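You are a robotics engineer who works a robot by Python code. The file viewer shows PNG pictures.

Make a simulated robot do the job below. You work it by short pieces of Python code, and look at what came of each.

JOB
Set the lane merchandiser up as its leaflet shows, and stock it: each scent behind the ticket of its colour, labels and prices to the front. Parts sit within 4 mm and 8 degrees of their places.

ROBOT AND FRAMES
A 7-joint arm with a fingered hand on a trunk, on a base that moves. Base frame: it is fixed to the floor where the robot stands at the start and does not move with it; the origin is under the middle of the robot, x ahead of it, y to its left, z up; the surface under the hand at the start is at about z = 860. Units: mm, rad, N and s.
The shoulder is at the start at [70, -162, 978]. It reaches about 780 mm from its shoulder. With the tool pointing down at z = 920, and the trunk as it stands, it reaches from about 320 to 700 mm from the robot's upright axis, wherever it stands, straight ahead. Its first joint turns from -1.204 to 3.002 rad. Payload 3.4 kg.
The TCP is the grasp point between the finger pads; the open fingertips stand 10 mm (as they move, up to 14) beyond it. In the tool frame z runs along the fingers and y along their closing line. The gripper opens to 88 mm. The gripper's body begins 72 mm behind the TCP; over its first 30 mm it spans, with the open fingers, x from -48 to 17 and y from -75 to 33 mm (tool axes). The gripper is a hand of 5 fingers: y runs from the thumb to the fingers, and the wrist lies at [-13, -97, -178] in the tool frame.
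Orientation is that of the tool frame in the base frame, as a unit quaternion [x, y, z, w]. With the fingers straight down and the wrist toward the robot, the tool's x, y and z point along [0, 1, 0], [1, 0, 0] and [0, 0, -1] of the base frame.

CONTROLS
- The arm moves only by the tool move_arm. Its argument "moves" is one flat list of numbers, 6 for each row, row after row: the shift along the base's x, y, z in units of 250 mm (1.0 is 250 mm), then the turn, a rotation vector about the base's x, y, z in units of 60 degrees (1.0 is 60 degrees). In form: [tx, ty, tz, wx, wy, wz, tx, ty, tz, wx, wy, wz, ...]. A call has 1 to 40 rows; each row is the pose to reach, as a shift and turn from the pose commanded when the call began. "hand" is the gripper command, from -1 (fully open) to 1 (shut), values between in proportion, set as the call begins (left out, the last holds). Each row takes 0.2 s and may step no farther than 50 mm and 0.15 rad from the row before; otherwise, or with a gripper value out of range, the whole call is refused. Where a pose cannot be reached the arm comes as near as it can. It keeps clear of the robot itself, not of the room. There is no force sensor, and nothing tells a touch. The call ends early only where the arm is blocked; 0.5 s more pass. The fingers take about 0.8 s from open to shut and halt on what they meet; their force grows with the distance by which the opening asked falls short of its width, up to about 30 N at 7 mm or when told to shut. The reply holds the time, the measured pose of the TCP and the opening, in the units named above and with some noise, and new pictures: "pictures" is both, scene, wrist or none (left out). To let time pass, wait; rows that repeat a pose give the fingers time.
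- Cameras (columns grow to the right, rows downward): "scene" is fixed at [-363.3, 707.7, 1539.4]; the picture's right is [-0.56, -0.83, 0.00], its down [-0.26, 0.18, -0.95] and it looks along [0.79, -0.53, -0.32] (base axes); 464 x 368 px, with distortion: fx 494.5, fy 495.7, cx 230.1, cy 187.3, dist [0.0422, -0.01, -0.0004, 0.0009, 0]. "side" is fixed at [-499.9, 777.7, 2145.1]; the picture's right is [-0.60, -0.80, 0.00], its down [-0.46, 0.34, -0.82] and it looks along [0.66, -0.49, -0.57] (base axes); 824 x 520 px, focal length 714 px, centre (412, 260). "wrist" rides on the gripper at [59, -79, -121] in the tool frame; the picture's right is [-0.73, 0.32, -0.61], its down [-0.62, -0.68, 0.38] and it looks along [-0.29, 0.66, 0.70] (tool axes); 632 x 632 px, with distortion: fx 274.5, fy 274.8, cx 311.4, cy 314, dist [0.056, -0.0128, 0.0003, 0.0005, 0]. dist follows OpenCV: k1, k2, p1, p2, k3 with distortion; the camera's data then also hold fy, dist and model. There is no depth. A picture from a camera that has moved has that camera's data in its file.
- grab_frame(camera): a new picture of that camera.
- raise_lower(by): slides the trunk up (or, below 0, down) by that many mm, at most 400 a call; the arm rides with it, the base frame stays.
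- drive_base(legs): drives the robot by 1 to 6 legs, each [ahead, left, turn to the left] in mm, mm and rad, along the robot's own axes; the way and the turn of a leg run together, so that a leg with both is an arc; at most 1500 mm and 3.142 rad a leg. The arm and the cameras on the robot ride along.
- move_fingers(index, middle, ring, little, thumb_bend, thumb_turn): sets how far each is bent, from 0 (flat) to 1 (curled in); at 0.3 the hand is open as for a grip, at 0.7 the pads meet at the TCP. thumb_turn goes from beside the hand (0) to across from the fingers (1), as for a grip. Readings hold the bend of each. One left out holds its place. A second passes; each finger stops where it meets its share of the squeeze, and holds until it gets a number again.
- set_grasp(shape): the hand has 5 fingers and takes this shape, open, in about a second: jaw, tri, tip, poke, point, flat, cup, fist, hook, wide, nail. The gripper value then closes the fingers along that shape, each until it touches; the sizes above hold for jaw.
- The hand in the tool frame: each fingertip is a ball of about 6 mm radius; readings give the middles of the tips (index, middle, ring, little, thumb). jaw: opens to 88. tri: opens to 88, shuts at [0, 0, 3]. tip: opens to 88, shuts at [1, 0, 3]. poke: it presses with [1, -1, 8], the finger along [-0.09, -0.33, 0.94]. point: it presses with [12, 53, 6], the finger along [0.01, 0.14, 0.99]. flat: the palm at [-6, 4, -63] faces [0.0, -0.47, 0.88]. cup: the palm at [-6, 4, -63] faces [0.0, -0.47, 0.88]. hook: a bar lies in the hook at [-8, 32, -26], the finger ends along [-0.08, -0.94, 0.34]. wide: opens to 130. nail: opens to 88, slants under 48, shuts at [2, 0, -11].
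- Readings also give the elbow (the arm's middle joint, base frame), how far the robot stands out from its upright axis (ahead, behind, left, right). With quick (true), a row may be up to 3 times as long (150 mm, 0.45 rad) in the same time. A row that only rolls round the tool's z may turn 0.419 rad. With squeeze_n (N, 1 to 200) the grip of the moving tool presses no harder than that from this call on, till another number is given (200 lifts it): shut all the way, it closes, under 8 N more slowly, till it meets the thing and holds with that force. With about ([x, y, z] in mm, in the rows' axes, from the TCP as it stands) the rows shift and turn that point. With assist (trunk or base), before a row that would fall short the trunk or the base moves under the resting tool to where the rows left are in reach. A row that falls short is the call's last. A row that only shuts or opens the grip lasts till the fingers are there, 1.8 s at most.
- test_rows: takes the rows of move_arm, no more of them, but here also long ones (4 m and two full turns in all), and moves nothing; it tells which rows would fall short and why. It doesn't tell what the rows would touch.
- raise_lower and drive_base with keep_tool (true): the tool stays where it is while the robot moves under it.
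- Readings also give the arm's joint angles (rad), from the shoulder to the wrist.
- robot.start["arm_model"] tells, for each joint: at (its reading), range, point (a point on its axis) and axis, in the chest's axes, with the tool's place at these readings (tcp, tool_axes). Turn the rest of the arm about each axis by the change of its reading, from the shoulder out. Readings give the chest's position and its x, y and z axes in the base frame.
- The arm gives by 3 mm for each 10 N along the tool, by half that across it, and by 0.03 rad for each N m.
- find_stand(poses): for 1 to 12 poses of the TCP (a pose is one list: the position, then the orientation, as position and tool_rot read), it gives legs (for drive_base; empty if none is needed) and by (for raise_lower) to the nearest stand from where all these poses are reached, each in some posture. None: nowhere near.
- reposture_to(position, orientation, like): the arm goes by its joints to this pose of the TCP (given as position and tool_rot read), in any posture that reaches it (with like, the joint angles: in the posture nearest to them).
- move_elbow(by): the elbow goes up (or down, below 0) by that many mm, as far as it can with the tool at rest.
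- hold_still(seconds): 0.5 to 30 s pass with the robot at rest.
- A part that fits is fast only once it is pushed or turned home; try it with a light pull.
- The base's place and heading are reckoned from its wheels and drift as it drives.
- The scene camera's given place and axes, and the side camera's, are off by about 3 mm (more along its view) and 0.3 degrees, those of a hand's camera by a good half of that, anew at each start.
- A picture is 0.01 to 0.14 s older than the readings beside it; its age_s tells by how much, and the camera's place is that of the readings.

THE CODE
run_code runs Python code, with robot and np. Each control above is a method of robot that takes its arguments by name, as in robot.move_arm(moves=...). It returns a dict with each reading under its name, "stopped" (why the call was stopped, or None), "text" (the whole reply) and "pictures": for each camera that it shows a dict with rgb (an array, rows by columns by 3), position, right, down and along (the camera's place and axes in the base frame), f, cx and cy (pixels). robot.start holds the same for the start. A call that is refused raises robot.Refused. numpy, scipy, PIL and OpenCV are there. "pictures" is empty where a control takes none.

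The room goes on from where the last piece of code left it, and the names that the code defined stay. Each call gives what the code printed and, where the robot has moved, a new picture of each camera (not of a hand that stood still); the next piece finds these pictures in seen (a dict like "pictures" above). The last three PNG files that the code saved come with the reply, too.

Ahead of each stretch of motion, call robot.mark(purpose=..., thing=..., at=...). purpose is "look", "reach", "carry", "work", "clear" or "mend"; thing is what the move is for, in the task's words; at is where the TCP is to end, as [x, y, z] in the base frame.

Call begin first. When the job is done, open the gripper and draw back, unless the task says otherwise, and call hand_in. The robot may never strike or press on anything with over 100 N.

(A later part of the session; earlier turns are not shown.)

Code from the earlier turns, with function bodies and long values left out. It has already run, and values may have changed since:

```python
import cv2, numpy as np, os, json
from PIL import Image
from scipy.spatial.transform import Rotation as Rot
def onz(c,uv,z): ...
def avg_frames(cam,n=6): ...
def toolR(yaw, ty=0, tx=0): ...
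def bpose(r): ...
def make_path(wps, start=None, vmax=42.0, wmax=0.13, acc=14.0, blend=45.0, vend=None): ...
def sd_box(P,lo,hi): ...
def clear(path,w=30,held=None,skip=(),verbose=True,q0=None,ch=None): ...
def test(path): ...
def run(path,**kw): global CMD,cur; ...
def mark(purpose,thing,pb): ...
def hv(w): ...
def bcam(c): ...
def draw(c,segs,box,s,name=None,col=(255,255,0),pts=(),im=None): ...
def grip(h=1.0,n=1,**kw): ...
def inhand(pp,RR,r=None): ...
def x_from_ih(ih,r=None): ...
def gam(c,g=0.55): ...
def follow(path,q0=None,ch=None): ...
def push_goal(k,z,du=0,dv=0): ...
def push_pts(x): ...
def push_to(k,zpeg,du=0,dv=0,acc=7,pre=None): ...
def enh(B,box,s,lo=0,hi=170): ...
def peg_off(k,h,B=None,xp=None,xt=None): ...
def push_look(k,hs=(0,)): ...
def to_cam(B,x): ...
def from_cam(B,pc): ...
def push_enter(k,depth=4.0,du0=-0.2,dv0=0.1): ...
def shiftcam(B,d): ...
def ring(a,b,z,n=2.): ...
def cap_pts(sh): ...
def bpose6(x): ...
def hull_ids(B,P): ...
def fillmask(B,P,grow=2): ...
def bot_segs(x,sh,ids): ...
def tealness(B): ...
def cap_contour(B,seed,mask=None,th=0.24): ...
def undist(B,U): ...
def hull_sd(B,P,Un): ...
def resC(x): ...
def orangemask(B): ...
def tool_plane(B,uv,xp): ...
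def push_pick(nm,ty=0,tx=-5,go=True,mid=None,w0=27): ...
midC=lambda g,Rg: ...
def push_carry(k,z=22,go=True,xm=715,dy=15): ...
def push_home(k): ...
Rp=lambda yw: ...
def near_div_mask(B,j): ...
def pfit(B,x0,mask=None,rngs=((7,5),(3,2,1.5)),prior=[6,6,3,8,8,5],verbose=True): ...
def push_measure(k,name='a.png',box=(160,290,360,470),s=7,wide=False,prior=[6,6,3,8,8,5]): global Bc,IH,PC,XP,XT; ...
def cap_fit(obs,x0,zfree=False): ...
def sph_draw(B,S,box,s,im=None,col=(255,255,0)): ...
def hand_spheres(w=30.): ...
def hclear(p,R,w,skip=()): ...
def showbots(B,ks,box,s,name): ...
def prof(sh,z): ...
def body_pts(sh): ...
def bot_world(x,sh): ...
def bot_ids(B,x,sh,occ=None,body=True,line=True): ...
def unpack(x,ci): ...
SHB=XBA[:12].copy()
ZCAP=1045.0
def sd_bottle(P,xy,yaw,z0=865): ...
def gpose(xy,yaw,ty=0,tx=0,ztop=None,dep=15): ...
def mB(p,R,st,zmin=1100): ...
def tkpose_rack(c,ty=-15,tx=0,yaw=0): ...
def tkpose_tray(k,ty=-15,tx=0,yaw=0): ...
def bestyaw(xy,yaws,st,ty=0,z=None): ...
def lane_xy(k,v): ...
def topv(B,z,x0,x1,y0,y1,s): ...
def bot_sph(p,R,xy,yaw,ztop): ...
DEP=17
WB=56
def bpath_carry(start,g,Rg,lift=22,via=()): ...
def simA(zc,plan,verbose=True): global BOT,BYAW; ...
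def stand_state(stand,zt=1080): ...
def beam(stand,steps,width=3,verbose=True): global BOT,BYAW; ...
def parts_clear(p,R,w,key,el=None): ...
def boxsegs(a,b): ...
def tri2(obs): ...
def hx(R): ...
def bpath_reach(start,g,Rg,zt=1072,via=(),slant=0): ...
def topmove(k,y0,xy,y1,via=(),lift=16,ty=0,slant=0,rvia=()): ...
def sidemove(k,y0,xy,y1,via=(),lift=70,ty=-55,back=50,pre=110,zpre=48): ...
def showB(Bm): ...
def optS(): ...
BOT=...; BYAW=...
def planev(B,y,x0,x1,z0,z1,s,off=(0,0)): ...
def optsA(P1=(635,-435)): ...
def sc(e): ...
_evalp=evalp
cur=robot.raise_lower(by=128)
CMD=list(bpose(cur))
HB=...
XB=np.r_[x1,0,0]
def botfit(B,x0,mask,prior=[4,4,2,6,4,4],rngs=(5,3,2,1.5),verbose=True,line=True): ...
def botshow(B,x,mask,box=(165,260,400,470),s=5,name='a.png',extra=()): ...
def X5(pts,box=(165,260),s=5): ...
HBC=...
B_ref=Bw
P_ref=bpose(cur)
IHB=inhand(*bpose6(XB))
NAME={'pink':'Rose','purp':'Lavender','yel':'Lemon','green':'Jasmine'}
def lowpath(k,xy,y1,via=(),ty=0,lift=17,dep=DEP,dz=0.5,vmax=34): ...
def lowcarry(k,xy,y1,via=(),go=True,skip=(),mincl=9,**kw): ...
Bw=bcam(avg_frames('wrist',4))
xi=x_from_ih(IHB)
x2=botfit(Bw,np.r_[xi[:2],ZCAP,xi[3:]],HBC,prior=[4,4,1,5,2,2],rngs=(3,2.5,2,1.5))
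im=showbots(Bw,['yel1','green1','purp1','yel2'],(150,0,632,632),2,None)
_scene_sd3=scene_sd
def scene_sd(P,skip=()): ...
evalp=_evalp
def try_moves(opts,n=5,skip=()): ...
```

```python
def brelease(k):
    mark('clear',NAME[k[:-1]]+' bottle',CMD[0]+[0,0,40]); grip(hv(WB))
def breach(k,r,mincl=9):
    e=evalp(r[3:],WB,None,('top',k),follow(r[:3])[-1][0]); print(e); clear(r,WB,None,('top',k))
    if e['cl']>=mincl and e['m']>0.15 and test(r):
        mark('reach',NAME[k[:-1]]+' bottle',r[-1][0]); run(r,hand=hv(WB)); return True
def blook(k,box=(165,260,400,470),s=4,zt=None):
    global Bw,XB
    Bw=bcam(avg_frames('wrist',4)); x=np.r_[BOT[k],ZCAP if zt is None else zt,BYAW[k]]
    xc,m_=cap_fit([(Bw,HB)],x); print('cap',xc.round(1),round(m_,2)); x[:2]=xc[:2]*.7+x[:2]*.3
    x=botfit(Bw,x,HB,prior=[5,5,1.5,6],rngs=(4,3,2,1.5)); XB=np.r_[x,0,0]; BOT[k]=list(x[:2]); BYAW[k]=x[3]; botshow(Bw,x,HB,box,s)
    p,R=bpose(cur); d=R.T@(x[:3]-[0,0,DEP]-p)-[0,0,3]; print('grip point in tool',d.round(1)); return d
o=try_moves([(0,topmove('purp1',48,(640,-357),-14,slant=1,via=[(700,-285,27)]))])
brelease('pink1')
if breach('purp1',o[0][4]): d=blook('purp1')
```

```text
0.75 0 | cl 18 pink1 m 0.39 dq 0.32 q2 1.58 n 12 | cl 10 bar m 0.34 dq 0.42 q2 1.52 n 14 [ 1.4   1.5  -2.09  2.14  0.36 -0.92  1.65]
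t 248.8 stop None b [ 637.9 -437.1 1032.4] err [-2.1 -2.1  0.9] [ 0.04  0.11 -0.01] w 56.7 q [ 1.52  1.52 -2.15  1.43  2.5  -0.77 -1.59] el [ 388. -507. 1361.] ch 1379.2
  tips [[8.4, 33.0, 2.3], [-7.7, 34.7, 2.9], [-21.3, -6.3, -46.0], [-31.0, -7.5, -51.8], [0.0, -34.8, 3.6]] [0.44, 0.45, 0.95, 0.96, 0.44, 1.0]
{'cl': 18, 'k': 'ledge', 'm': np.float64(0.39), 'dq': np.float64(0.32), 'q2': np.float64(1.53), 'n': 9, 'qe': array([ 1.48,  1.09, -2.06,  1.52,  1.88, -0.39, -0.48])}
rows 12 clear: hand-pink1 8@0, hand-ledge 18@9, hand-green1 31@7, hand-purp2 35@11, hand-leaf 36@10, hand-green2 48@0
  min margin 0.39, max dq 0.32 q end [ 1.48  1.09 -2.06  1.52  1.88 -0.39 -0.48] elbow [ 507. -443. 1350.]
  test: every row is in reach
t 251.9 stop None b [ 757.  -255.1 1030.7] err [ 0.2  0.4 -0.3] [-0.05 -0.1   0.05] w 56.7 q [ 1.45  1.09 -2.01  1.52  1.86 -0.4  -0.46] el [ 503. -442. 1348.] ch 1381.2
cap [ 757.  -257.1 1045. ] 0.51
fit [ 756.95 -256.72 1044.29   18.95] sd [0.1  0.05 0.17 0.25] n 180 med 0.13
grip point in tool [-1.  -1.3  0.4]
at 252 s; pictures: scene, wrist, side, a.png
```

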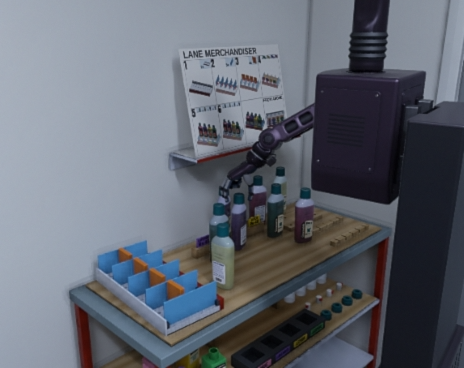

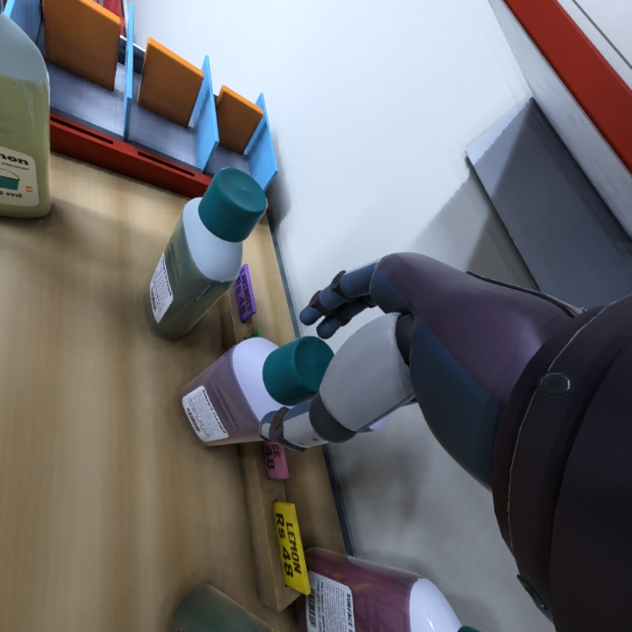

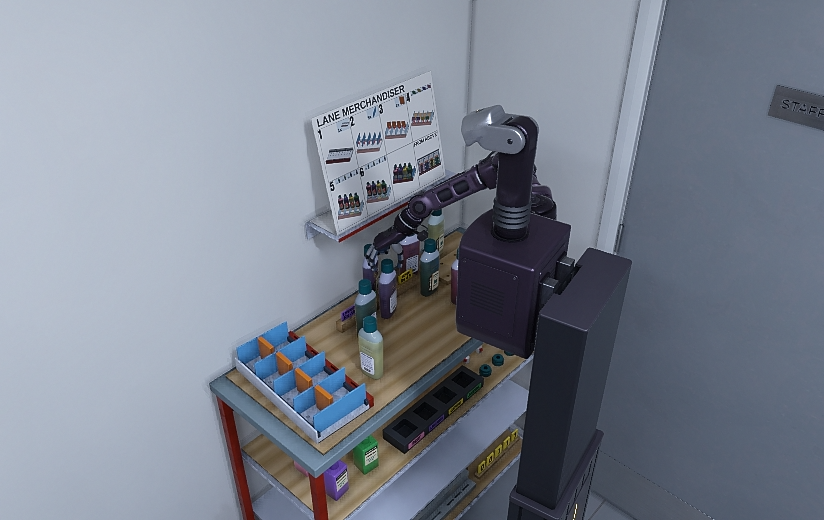

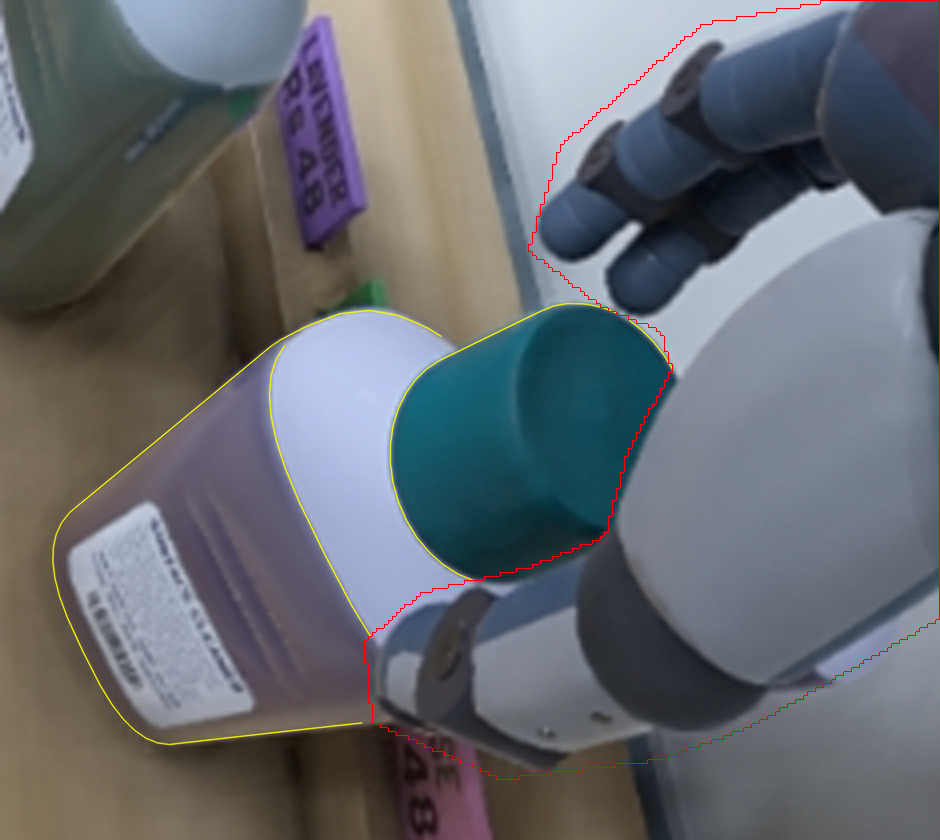

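```python
B_purp1=Bw
def bclose(n=10):
    global B_ref,P_ref,IHB
    grip(1.0,squeeze_n=n); B_ref=bcam(avg_frames('wrist',4)); P_ref=bpose(cur); IHB=inhand(*bpose6(XB))
    return 24<cur['grip_width']<34
if bclose():
    if lowcarry('purp1',(640,-357),-14,via=[(700,-285,27)],dz=1.0,vmax=30):
        Bw=bcam(avg_frames('wrist',4)); xi=x_from_ih(IHB); print(xi.round(1)); x2=botfit(Bw,np.r_[xi[:2],ZCAP,xi[3:]],HBC,prior=[4,4,1,5,2,2],rngs=(3,2.5,2,1.5)); botshow(Bw,x2,HBC,s=4)
```

```text
t 253.6 stop None b [ 757.1 -255.3 1030.7] err [ 0.3  0.2 -0.3] [-0.05 -0.1   0.05] w 26.5 q [ 1.45  1.09 -2.01  1.52  1.86 -0.4  -0.46] el [ 503. -442. 1348.] ch 1381.2
  tips [[8.2, 16.5, 3.1], [-6.6, 18.9, 3.6], [-21.1, -5.4, -47.9], [-30.2, -6.1, -53.8], [0.1, -23.4, 2.7]] [0.59, 0.58, 0.96, 0.98, 0.56, 1.0]
{'cl': 10, 'k': 'bar', 'm': np.float64(0.35), 'dq': np.float64(0.35), 'q2': np.float64(1.53), 'n': 16, 'qe': array([ 1.34,  1.5 , -2.02,  2.14,  0.36, -0.92,  1.65])}
rows 17 clear: held-bar 10@0, hand-ledge 11@2, held-pink1 17@15, held-tpink 19@0, held-tgreen 25@1, hand-pink1 28@16
  min margin 0.35, max dq 0.35 q end [ 1.34  1.5  -2.02  2.14  0.36 -0.92  1.65] elbow [ 396. -506. 1357.]
  test: every row is in reach
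t 258.1 stop None b [ 640.1 -358.1 1032.2] err [ 0.1 -1.1  0.2] [-0.06  0.1  -0.02] w 24.2 q [ 1.29  1.5  -1.97  2.15  0.37 -0.93  1.64] el [ 396. -506. 1357.] ch 1379.7
[[7.1, 15.5, 3.7], [-6.6, 18.9, 3.6], [-21.6, -4.3, -55.8], [-31.6, -4.1, -59.1], [-1.9, -23.4, 1.9]]
[ 638.9 -358.7 1045.8  -43.1   -0.     0.1]
fit [ 637.55 -356.65 1048.28  -40.91   -0.6    -1.22] sd [0.13 0.11 0.24 0.19 0.05 0.05] n 189 med 0.2
at 258 s; pictures: scene, wrist, side, a.png
```

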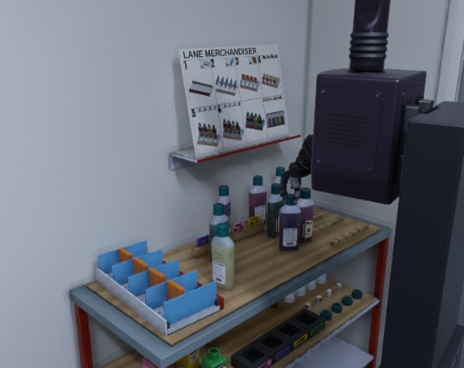

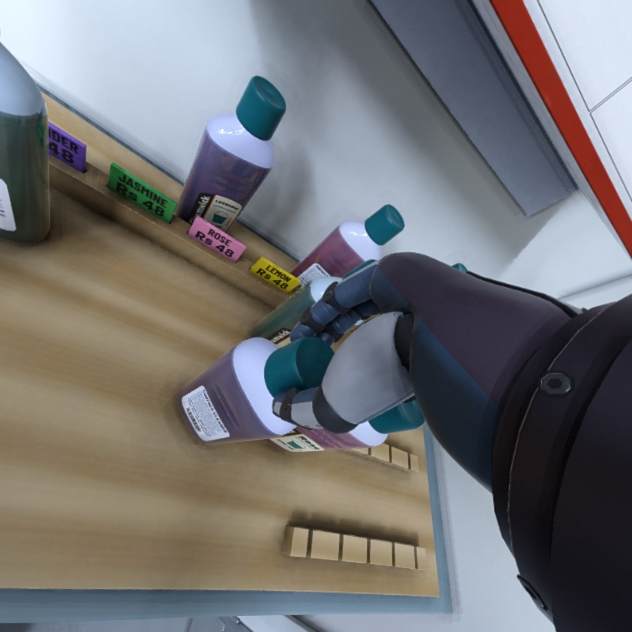

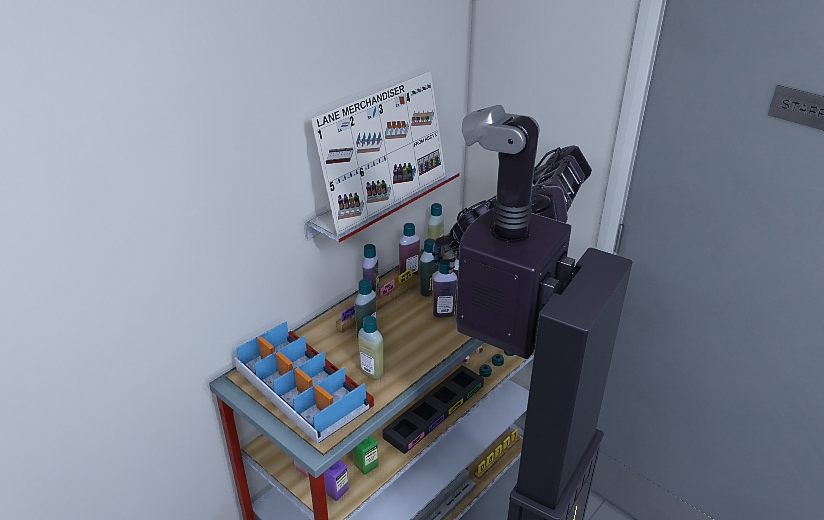

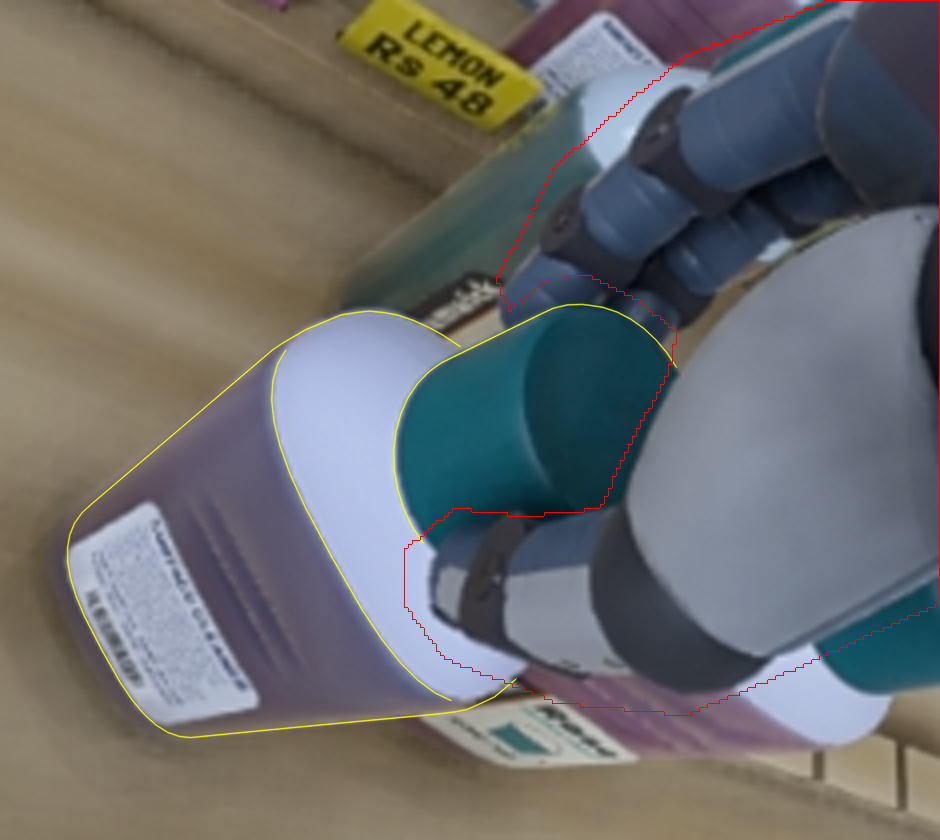

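```python
def bdiff(B0,B1,box=(170,290,360,460),s=4,name='a.png'):
    x0,y0,x1,y1=box; f=lambda B: cv2.resize(gam(B,.8)['rgb'][y0:y1,x0:x1],None,fx=s,fy=s,interpolation=cv2.INTER_CUBIC); a,b=f(B0),f(B1)
    ga,gb=[cv2.cvtColor(i,cv2.COLOR_RGB2GRAY) for i in(a,b)]; Image.fromarray(np.hstack([np.clip(128+2*(a.astype(int)-b),0,255).astype(np.uint8),np.dstack([ga,gb,gb])])).save(name)
def patch_shift(B0,B1,box):
    x0,y0,x1,y1=box; S=6; f=lambda B,m: cv2.resize(B['rgb'][y0-m:y1+m,x0-m:x1+m].astype(np.float32),None,fx=S,fy=S,interpolation=cv2.INTER_CUBIC)
    r=cv2.matchTemplate(f(B1,10),f(B0,0),cv2.TM_CCOEFF_NORMED); j,i=np.unravel_index(r.argmax(),r.shape); return np.round([i/S-10,j/S-10,r.max()],2)
bdiff(B_ref,Bw); print(patch_shift(B_ref,Bw,(186,388,228,440)),patch_shift(B_ref,Bw,(255,350,285,385)))
print(bpose(cur)[0],P_ref[0])
for k in('purp2','pink2'):
    x=np.r_[BOT[k],ZCAP,BYAW[k]]; print(k,x.round(1),end=' '); xf=botfit(Bw,x,HBC,prior=[5,5,1,6],rngs=(4,3,2,1.5))
```

```text
[0.   0.33 0.97] [0.33 1.   0.99]
[ 640.13 -358.14 1032.2 ] [ 757.11 -255.34 1030.7 ]
purp2 [ 843.  -274.7 1045.   205.4] fit [ 844.39 -275.42 1045.04  208.22] sd [0.29 0.04 0.17 0.51] n 258 med 0.23
pink2 [ 836.  -431.3 1045.   -13.9] fit [ 838.69 -432.02 1044.94    4.33] sd [0.34 0.19 0.17 1.05] n 192 med 0.2
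at 258 s; pictures: a.png
```

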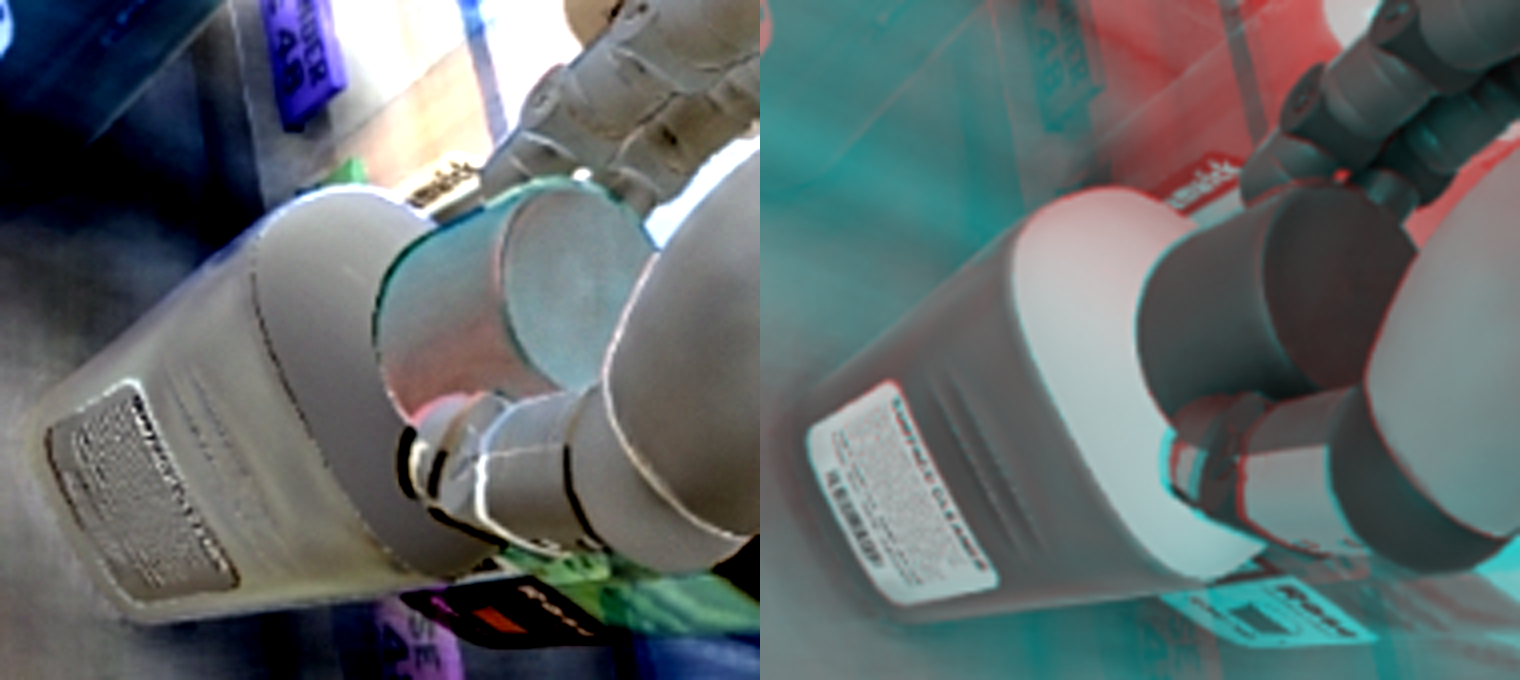

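```python
B_v2=Bw; BOT['purp1']=[638.8,-358.3]; BYAW['purp1']=-43; BOT['purp2']=[843.8,-275.2]; BYAW['purp2']=207
o=try_moves([((y0,y1,ty),topmove('green1',y0,(640,-290),y1,ty=ty,slant=1)) for y0 in(45,55,65) for y1 in(-10,0,10) for ty in(0,)],9)
```

```text
0.96 (65, 0, 0) | cl 24 purp1 m 0.29 dq 0.26 q2 1.56 n 17 | cl 18 purp1 m 0.29 dq 0.35 q2 1.41 n 14 [ 1.21  1.4  -1.89  2.2   0.33 -0.92  1.53]
  0.96 (65, 10, 0) | cl 24 purp1 m 0.29 dq 0.26 q2 1.56 n 17 | cl 15 purp1 m 0.32 dq 0.34 q2 1.45 n 13 [ 1.25  1.43 -1.92  2.17  0.37 -0.76  1.34]
  0.92 (45, 0, 0) | cl 35 purp1 m 0.28 dq 0.14 q2 1.55 n 15 | cl 13 purp1 m 0.29 dq 0.18 q2 1.41 n 11 [ 1.22  1.4  -1.9   2.2   0.33 -0.92  1.54]
  0.92 (55, 0, 0) | cl 31 purp1 m 0.28 dq 0.20 q2 1.55 n 16 | cl 15 purp1 m 0.28 dq 0.24 q2 1.41 n 13 [ 1.21  1.4  -1.89  2.2   0.33 -0.92  1.53]
  0.92 (55, 10, 0) | cl 31 purp1 m 0.28 dq 0.20 q2 1.55 n 16 | cl 13 purp1 m 0.32 dq 0.25 q2 1.45 n 11 [ 1.25  1.43 -1.93  2.17  0.37 -0.76  1.34]
  0.84 (45, -10, 0) | cl 35 purp1 m 0.28 dq 0.14 q2 1.55 n 15 | cl 15 purp1 m 0.26 dq 0.17 q2 1.37 n 13 [ 1.19  1.35 -1.87  2.22  0.33 -1.09  1.7 ]
  0.84 (55, -10, 0) | cl 31 purp1 m 0.28 dq 0.20 q2 1.55 n 16 | cl 18 purp1 m 0.26 dq 0.25 q2 1.37 n 14 [ 1.19  1.35 -1.86  2.22  0.33 -1.09  1.7 ]
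  0.84 (65, -10, 0) | cl 24 purp1 m 0.29 dq 0.26 q2 1.56 n 17 | cl 20 purp1 m 0.26 dq 0.37 q2 1.37 n 15 [ 1.18  1.35 -1.86  2.22  0.33 -1.09  1.7 ]
  0.75 (45, 10, 0) | cl 35 purp1 m 0.28 dq 0.14 q2 1.55 n 15 | cl 10 purp1 m 0.32 dq 0.16 q2 1.45 n 10 [ 1.26  1.43 -1.93  2.17  0.37 -0.75  1.34]
at 258 s; pictures: none, as the robot has not moved
```

```python
o=try_moves([(0,topmove('green1',56,(640,-289),0,slant=1))])
brelease('purp1')
if breach('green1',o[0][4]): d=blook('green1')
```

```text
0.92 0 | cl 31 purp1 m 0.28 dq 0.20 q2 1.55 n 16 | cl 16 purp1 m 0.28 dq 0.25 q2 1.41 n 13 [ 1.21  1.39 -1.89  2.2   0.33 -0.93  1.54]
t 259.6 stop None b [ 639.9 -357.5 1032.3] err [-0.1 -0.5  0.3] [-0.12  0.19  0.06] w 58.9 q [ 1.29  1.5  -1.97  2.15  0.36 -0.93  1.64] el [ 396. -506. 1357.] ch 1379.7
  tips [[6.4, 34.4, 3.2], [-7.3, 34.2, 2.8], [-20.9, -5.7, -47.4], [-31.0, -5.6, -53.2], [-0.9, -35.1, 3.2]] [0.44, 0.44, 0.96, 0.97, 0.43, 0.99]
{'cl': 31, 'k': 'ledge', 'm': np.float64(0.29), 'dq': np.float64(0.2), 'q2': np.float64(1.51), 'n': 13, 'qe': array([ 1.51,  0.91, -2.1 ,  1.66,  1.5 , -0.36, -0.04])}
rows 16 clear: hand-purp1 9@0, hand-ledge 31@15, hand-pink1 33@0, hand-green2 45@0, hand-leaf 49@15, hand-yel1 77@11
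  min margin 0.29, max dq 0.20 q end [ 1.51  0.91 -2.1   1.66  1.5  -0.36 -0.04] elbow [ 543. -401. 1352.]
  test: every row is in reach
t 263.9 stop None b [ 734.4 -150.3 1032.2] err [-0.6 -0.3  1.2] [ 0.23 -0.34  0.06] w 57.7 q [ 1.52  0.91 -2.11  1.67  1.47 -0.35 -0.  ] el [ 543. -403. 1357.] ch 1378.6
cap [ 735.6 -151.1 1045. ] 0.55
fit [ 735.44 -150.78 1044.58    4.09] sd [0.08 0.04 0.15 0.21] n 172 med 0.13
grip point in tool [-1.1  0.1  1.6]
at 264 s; pictures: scene, wrist, side, a.png
```

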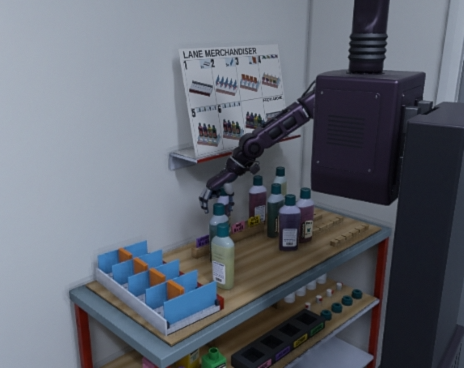

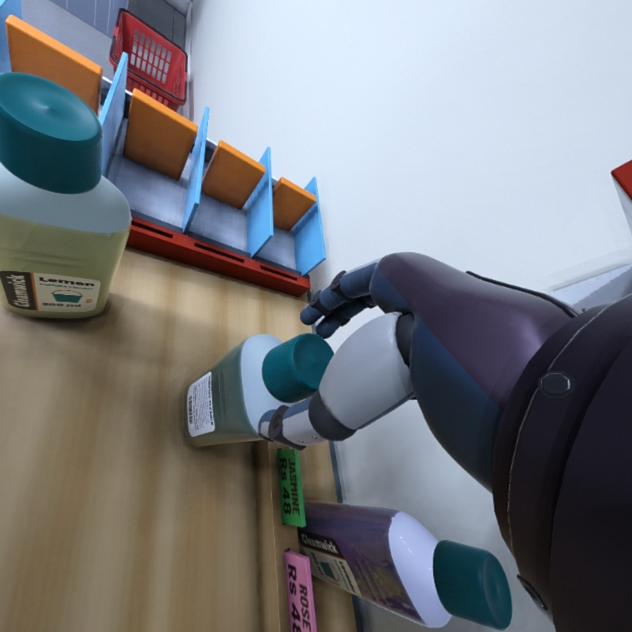

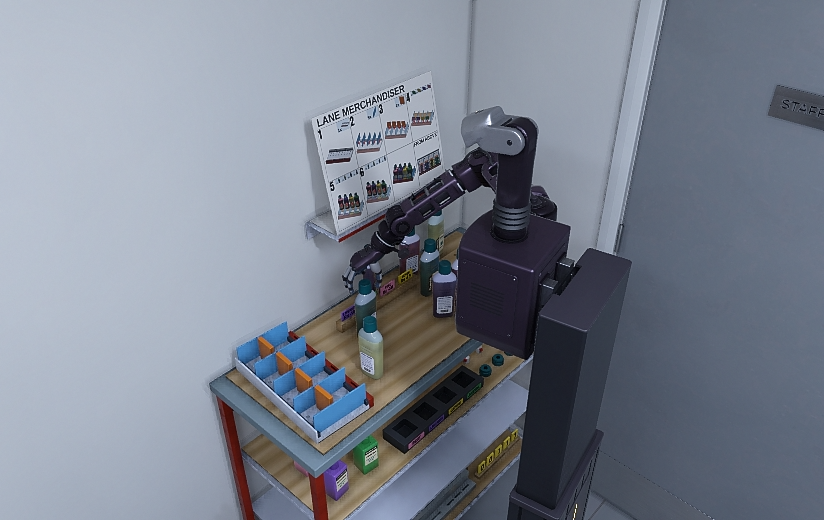

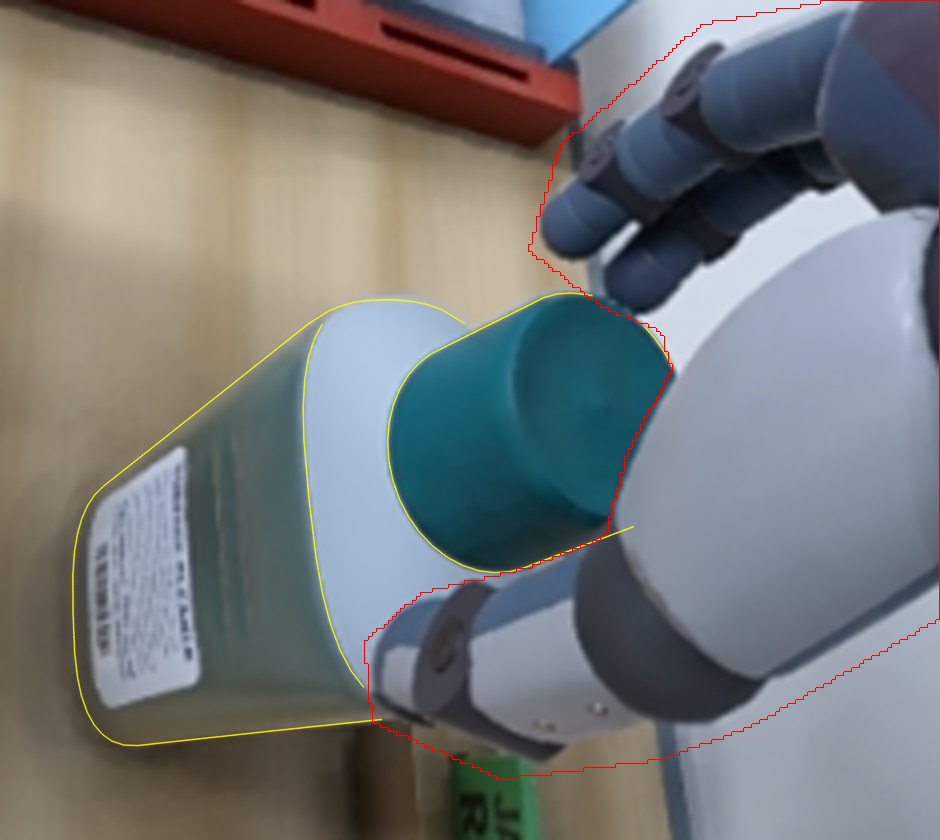

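```python
B_green1=Bw
for k in('purp2','yel1'):
    x=np.r_[BOT[k],ZCAP,BYAW[k]]; print(k,x.round(1),end=' '); xf=botfit(Bw,x,HB,prior=[5,5,1,6],rngs=(4,3,2,1.5))
def bcheck(box=(186,388,228,440)):
    global Bw
    Bw=bcam(avg_frames('wrist',4)); print('shift label/cap',patch_shift(B_ref,Bw,box),patch_shift(B_ref,Bw,(255,350,285,385)),'z',bpose(cur)[0][2].round(1),P_ref[0][2].round(1),x_from_ih(IHB).round(1))
if bclose():
    if lowcarry('green1',(640,-289),0,dz=1.0,vmax=32): bcheck((186,378,216,438))
```

```text
purp2 [ 843.8 -275.2 1045.   207. ] fit [ 841.92 -276.36 1045.44  205.65] sd [0.16 0.07 0.12 0.18] n 284 med 0.28
yel1 [ 620.   -52.6 1045.   -84.5] fit [ 619.78  -54.11 1045.14  -84.72] sd [0.02 0.06 0.06 0.18] n 226 med 0.14
t 265.6 stop None b [ 734.5 -150.4 1032. ] err [-0.5 -0.4  1. ] [ 0.23 -0.34  0.06] w 27.7 q [ 1.52  0.91 -2.11  1.67  1.47 -0.35 -0.  ] el [ 543. -403. 1357.] ch 1378.6
  tips [[6.8, 18.0, 3.2], [-7.7, 18.3, 3.0], [-21.4, -6.5, -47.7], [-30.2, -7.2, -52.7], [-0.7, -23.6, 2.1]] [0.59, 0.59, 0.96, 0.97, 0.55, 1.0]
{'cl': 16, 'k': 'purp1', 'm': np.float64(0.28), 'dq': np.float64(0.22), 'q2': np.float64(1.41), 'n': 15, 'qe': array([ 1.23,  1.39, -1.91,  2.21,  0.34, -0.93,  1.54])}
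rows 16 clear: held-purp1 16@14, hand-ledge 22@2, hand-purp1 23@15, held-bar 35@0, hand-leaf 41@2, held-tpurp 45@0
  min margin 0.28, max dq 0.22 q end [ 1.23  1.39 -1.91  2.21  0.34 -0.93  1.54] elbow [ 423. -494. 1342.]
  test: every row is in reach
t 269.8 stop None b [ 639.2 -287.9 1033.6] err [-0.8  1.1  1.6] [-0.02 -0.16  0.35] w 25.8 q [ 1.19  1.4  -1.86  2.22  0.34 -0.94  1.52] el [ 421. -493. 1342.] ch 1378.2
[[7.0, 17.4, 2.8], [-7.2, 17.9, 3.3], [-20.7, -4.0, -55.5], [-30.3, -4.8, -58.8], [-0.7, -23.6, 2.1]]
shift label/cap [-0.5   1.    0.96] [-0.17 -0.17  0.99] z 1033.6 1032.0 [ 639.5 -288.9 1046.2  -51.6   -0.1    0.2]
at 270 s; pictures: scene, wrist, side
```

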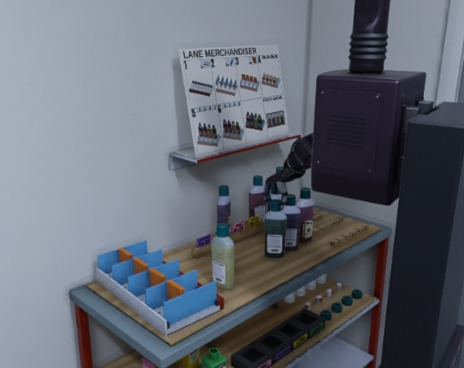

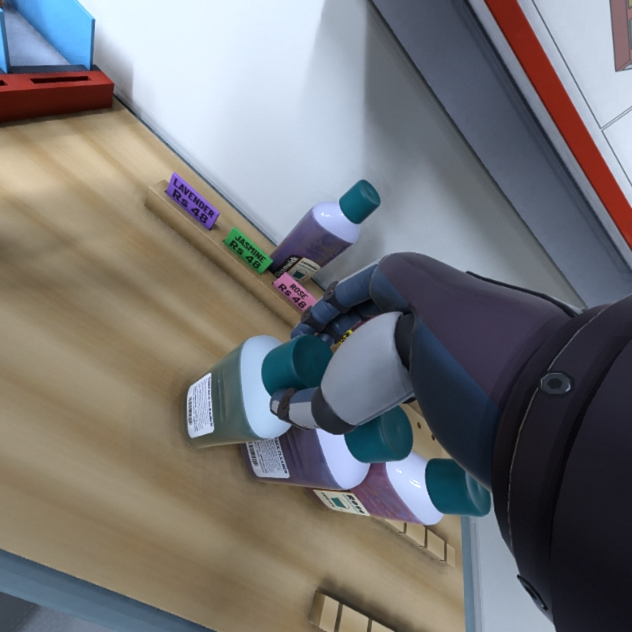

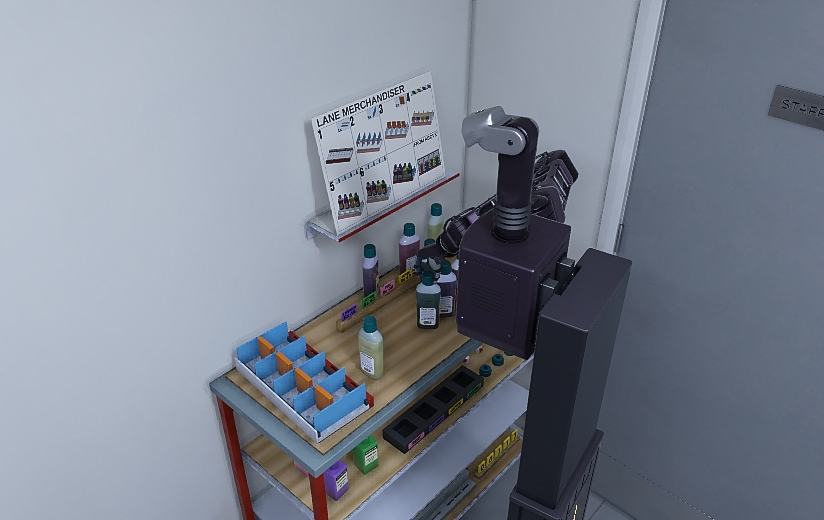

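```python
B_v3=Bw; xi=x_from_ih(IHB); BOT['green1']=list(xi[:2]); BYAW['green1']=xi[3]
occ=HBC|fillmask(Bw,np.vstack(bot_world(xi,SHB)[:2]),2)
for k in('purp1','pink1','purp2'):
    x=np.r_[BOT[k],ZCAP,BYAW[k]]; print(k,x.round(1),end=' '); xf=botfit(Bw,x,occ,prior=[5,5,5,6],rngs=(3,2,2,1.5)); occ=occ|fillmask(Bw,np.vstack(bot_world(xf,SHB)[:2]),2)
x2=botfit(Bw,xi[:4],HBC,prior=[5,5,5,6],rngs=(2,2,1.5,1.5))
showbots(Bw,['purp1','pink1','green1','purp2'],(160,160,510,540),3,'a.png');
```

```text
purp1 [ 638.8 -358.3 1045.   -43. ] fit [ 638.27 -355.93 1045.41  -40.96] sd [0.08 0.18 0.16 0.35] n 146 med 0.14
pink1 [ 638.5 -436.  1045.   166. ] fit [ 639.68 -434.71 1047.21  160.96] sd [0.25 0.65 0.46 0.62] n 71 med 0.24
purp2 [ 843.8 -275.2 1045.   207. ] fit [ 843.19 -276.16 1044.78  208.19] sd [0.36 0.08 0.17 0.53] n 241 med 0.19
fit [ 638.4  -289.17 1046.05  -52.14] sd [0.07 0.05 0.14 0.18] n 177 med 0.13
at 270 s; pictures: a.png
```

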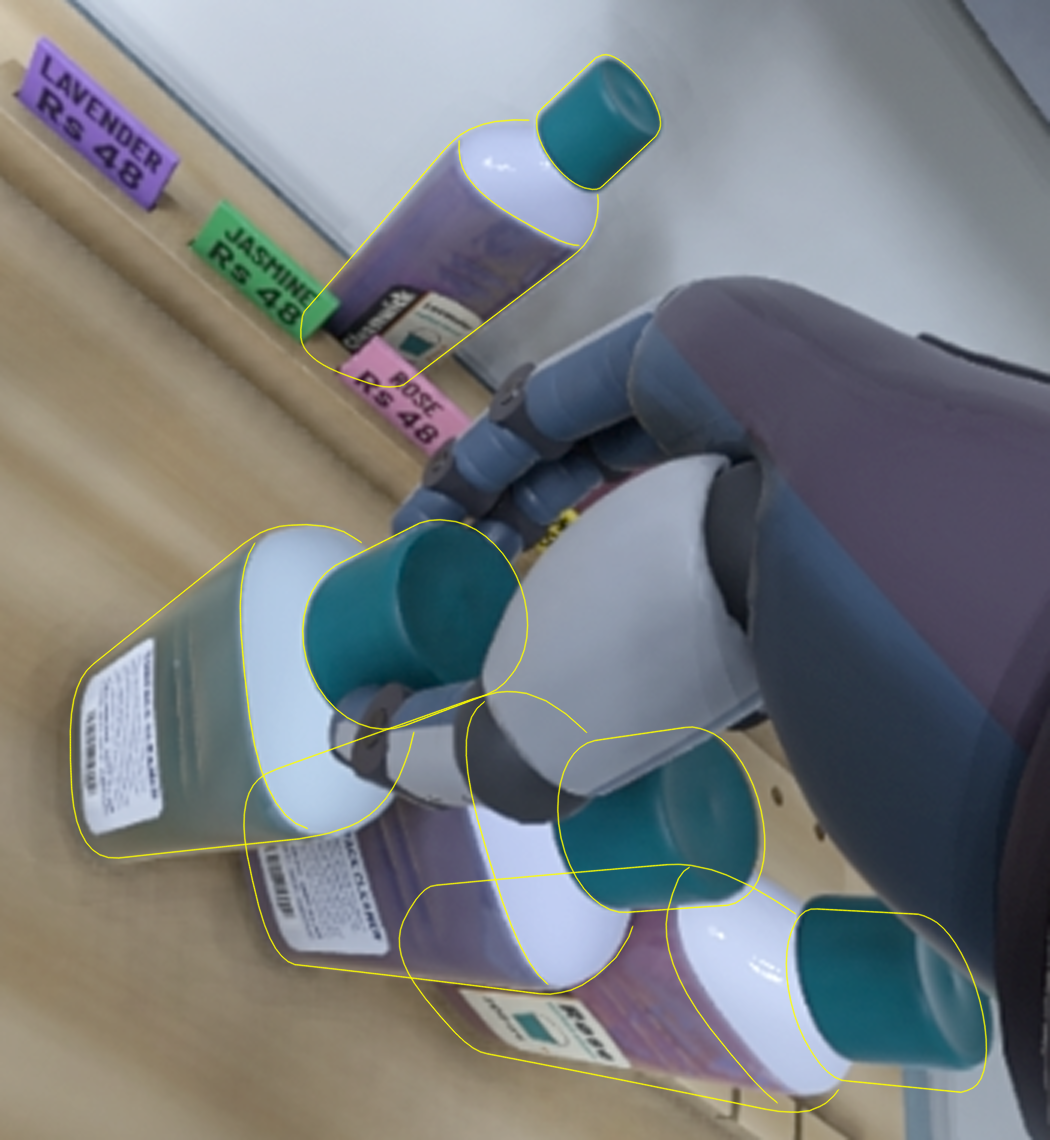

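```python
xc,_=cap_fit([(Bw,HBC)],np.r_[BOT['pink1'],ZCAP]); print(xc); BOT['pink1']=[641.5,-435.5]; BYAW['pink1']=164; BOT['purp1']=[638.5,-356.8]; BYAW['purp1']=-42; BOT['green1']=[638.6,-289]; BYAW['green1']=-52
BOT['yel1']=[620,-53.3]; BOT['purp2']=[843,-276]; BYAW['purp2']=206.5
o=try_moves([((y0,y1),topmove('yel1',y0,(641,-222),y1)) for y0,y1 in((40,35),(50,42),(60,50),(70,60))],9)
r=[x for x in o if x[1]==(50,42)][0][4]
brelease('green1')
if breach('yel1',r): d=blook('yel1')
```

```text
[ 644.39 -439.36 1045.  ]
  0.60 (70, 60) | cl 33 green1 m 0.20 dq 0.11 q2 1.44 n 16 | cl 20 green1 m 0.36 dq 0.16 q2 1.28 n 10 [ 1.56  1.26 -2.21  1.98  1.38 -0.35 -0.15]
  0.56 (60, 50) | cl 39 green1 m 0.19 dq 0.09 q2 1.44 n 14 | cl 20 green1 m 0.37 dq 0.11 q2 1.31 n 10 [ 1.45  1.29 -2.09  2.05  0.96 -0.41  0.37]
  0.52 (50, 42) | cl 43 green1 m 0.18 dq 0.10 q2 1.43 n 13 | cl 20 green1 m 0.32 dq 0.11 q2 1.32 n 10 [ 1.37  1.3  -2.    2.1   0.72 -0.5   0.69]
  0.44 (40, 35) | cl 49 green1 m 0.16 dq 0.12 q2 1.43 n 12 | cl 21 green1 m 0.28 dq 0.11 q2 1.32 n 10 [ 1.31  1.3  -1.95  2.14  0.57 -0.59  0.91]
t 271.3 stop None b [ 639.7 -287.5 1034. ] err [-0.3  1.5  2. ] [-0.02 -0.16  0.35] w 58.2 q [ 1.19  1.4  -1.85  2.22  0.34 -0.94  1.52] el [ 421. -494. 1341.] ch 1378.2
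  tips [[7.6, 33.9, 3.4], [-7.0, 34.0, 3.1], [-20.7, -6.3, -46.9], [-30.7, -7.4, -53.3], [0.4, -35.1, 3.4]] [0.44, 0.44, 0.96, 0.97, 0.43, 0.99]
{'cl': 43, 'k': 'green1', 'm': np.float64(0.18), 'dq': np.float64(0.1), 'q2': np.float64(1.35), 'n': 10, 'qe': array([ 1.26,  0.83, -1.87,  2.14,  0.53, -0.83,  1.01])}
rows 13 clear: hand-green1 8@0, hand-purp1 27@0, hand-pink1 92@0, hand-div1 93@12, hand-green2 100@0, hand-ledge 108@5
  min margin 0.18, max dq 0.10 q end [ 1.26  0.83 -1.87  2.14  0.53 -0.83  1.01] elbow [ 548. -381. 1300.]
  test: every row is in reach
t 274.3 stop None b [ 621.2  -53.5 1031.3] err [ 1.2 -0.2  0.3] [ 0.11 -0.31  0.08] w 58.2 q [ 1.28  0.83 -1.9   2.14  0.5  -0.82  1.04] el [ 549. -378. 1304.] ch 1380.6
cap [ 620.2  -52.9 1045. ] 0.43
fit [ 619.71  -52.74 1045.35  -84.9 ] sd [0.12 0.05 0.2  0.27] n 172 med 0.28
grip point in tool [ 1.7 -0.4 -0.1]
at 274 s; pictures: scene, wrist, side, a.png
```

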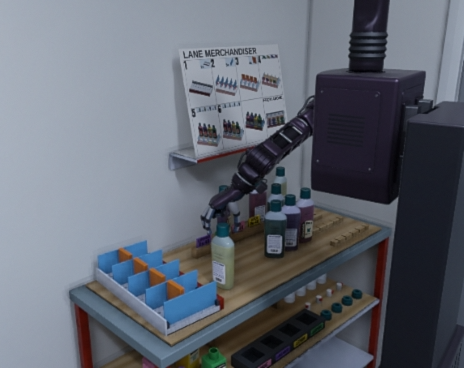

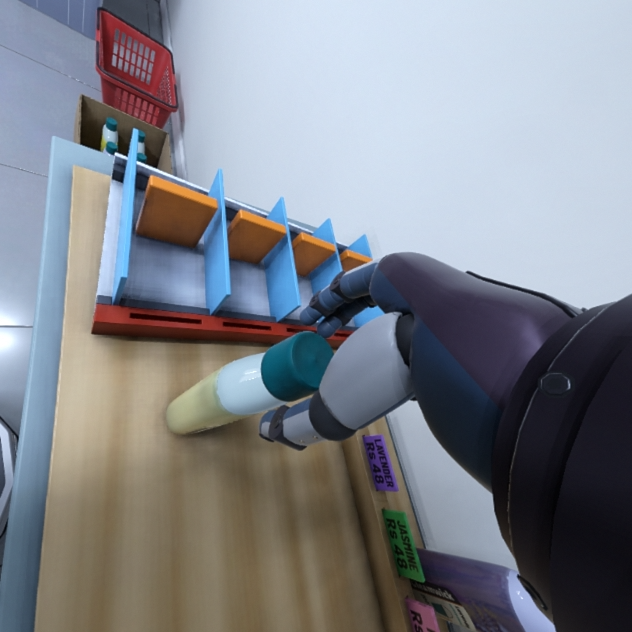

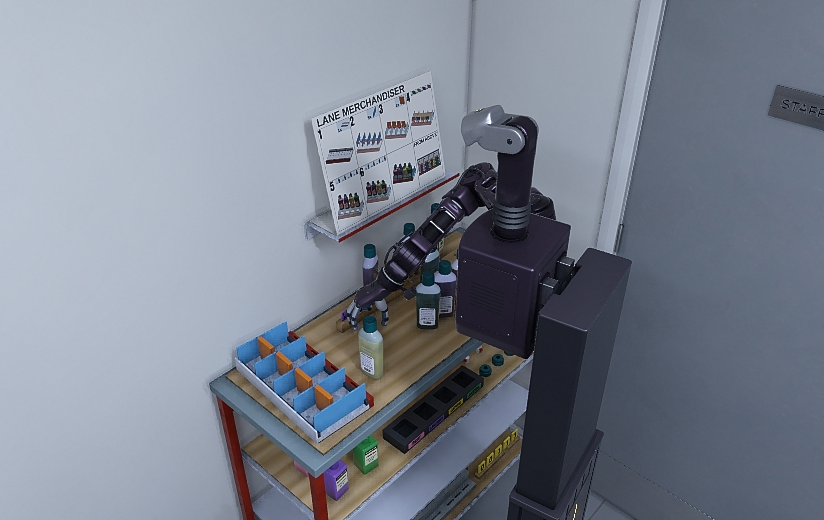

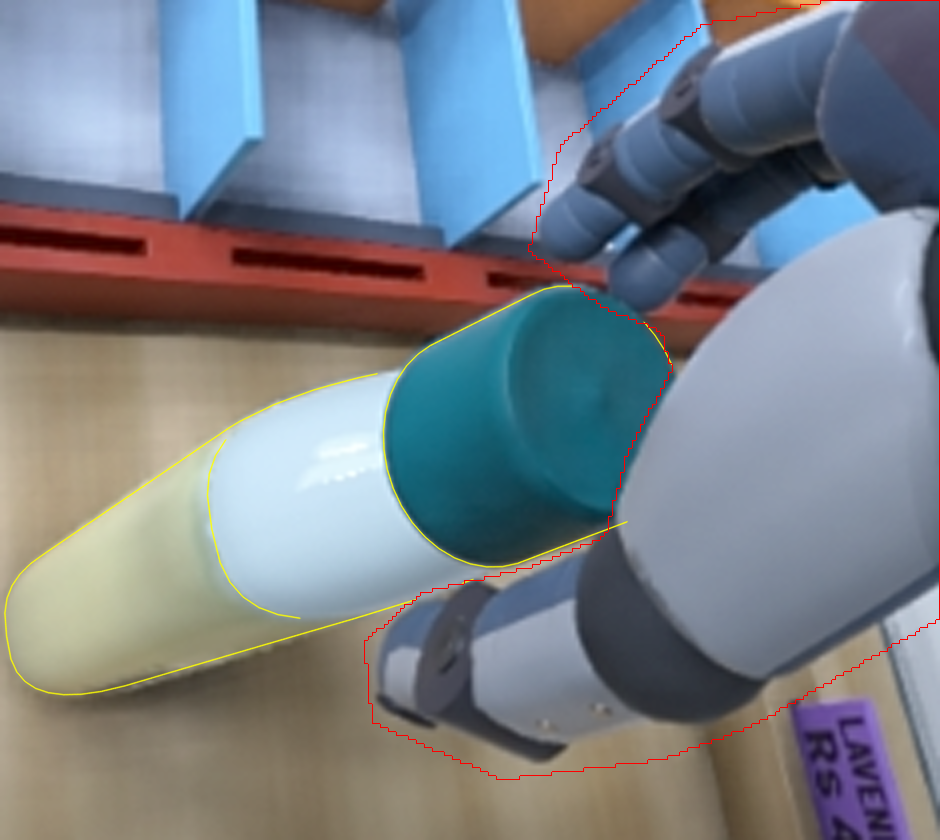

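```python
B_yel1=Bw
if bclose():
    if lowcarry('yel1',(641,-222),43,dz=0.0,vmax=34): bcheck((166,385,215,436))
```

```text
t 276.0 stop None b [ 621.6  -53.6 1031.7] err [ 1.6 -0.3  0.7] [ 0.11 -0.31  0.08] w 26.0 q [ 1.28  0.83 -1.9   2.14  0.5  -0.82  1.04] el [ 549. -378. 1304.] ch 1380.6
  tips [[6.7, 18.3, 4.7], [-7.2, 17.1, 3.8], [-20.5, -6.1, -48.7], [-29.8, -7.7, -53.0], [0.0, -24.5, 3.7]] [0.59, 0.59, 0.96, 0.97, 0.55, 1.0]
{'cl': 21, 'k': 'green1', 'm': np.float64(0.32), 'dq': np.float64(0.09), 'q2': np.float64(1.32), 'n': 11, 'qe': array([ 1.4 ,  1.3 , -2.06,  2.09,  0.73, -0.47,  0.67])}
rows 12 clear: held-green1 21@10, hand-green1 26@11, held-rail 49@0, held-div1 66@0, hand-purp1 85@11, held-div2 86@0
  min margin 0.32, max dq 0.09 q end [ 1.4   1.3  -2.06  2.09  0.73 -0.47  0.67] elbow [ 452. -479. 1349.]
  test: every row is in reach
t 278.9 stop None b [ 642.  -221.8 1033.5] err [1.  0.2 2.5] [ 0.2  -0.11  0.01] w 23.4 q [ 1.39  1.3  -2.03  2.09  0.73 -0.48  0.67] el [ 451. -479. 1346.] ch 1380.1
[[7.4, 18.5, 3.6], [-8.4, 16.9, 3.2], [-20.9, -5.7, -54.3], [-31.0, -4.1, -58.6], [0.7, -23.7, 3.6]]
shift label/cap [-0.33  1.    0.89] [-0.17 -0.5   0.99] z 1033.5 1031.7 [ 640.3 -220.7 1047.2  -92.    -0.2    0.1]
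at 279 s; pictures: scene, wrist, side
```

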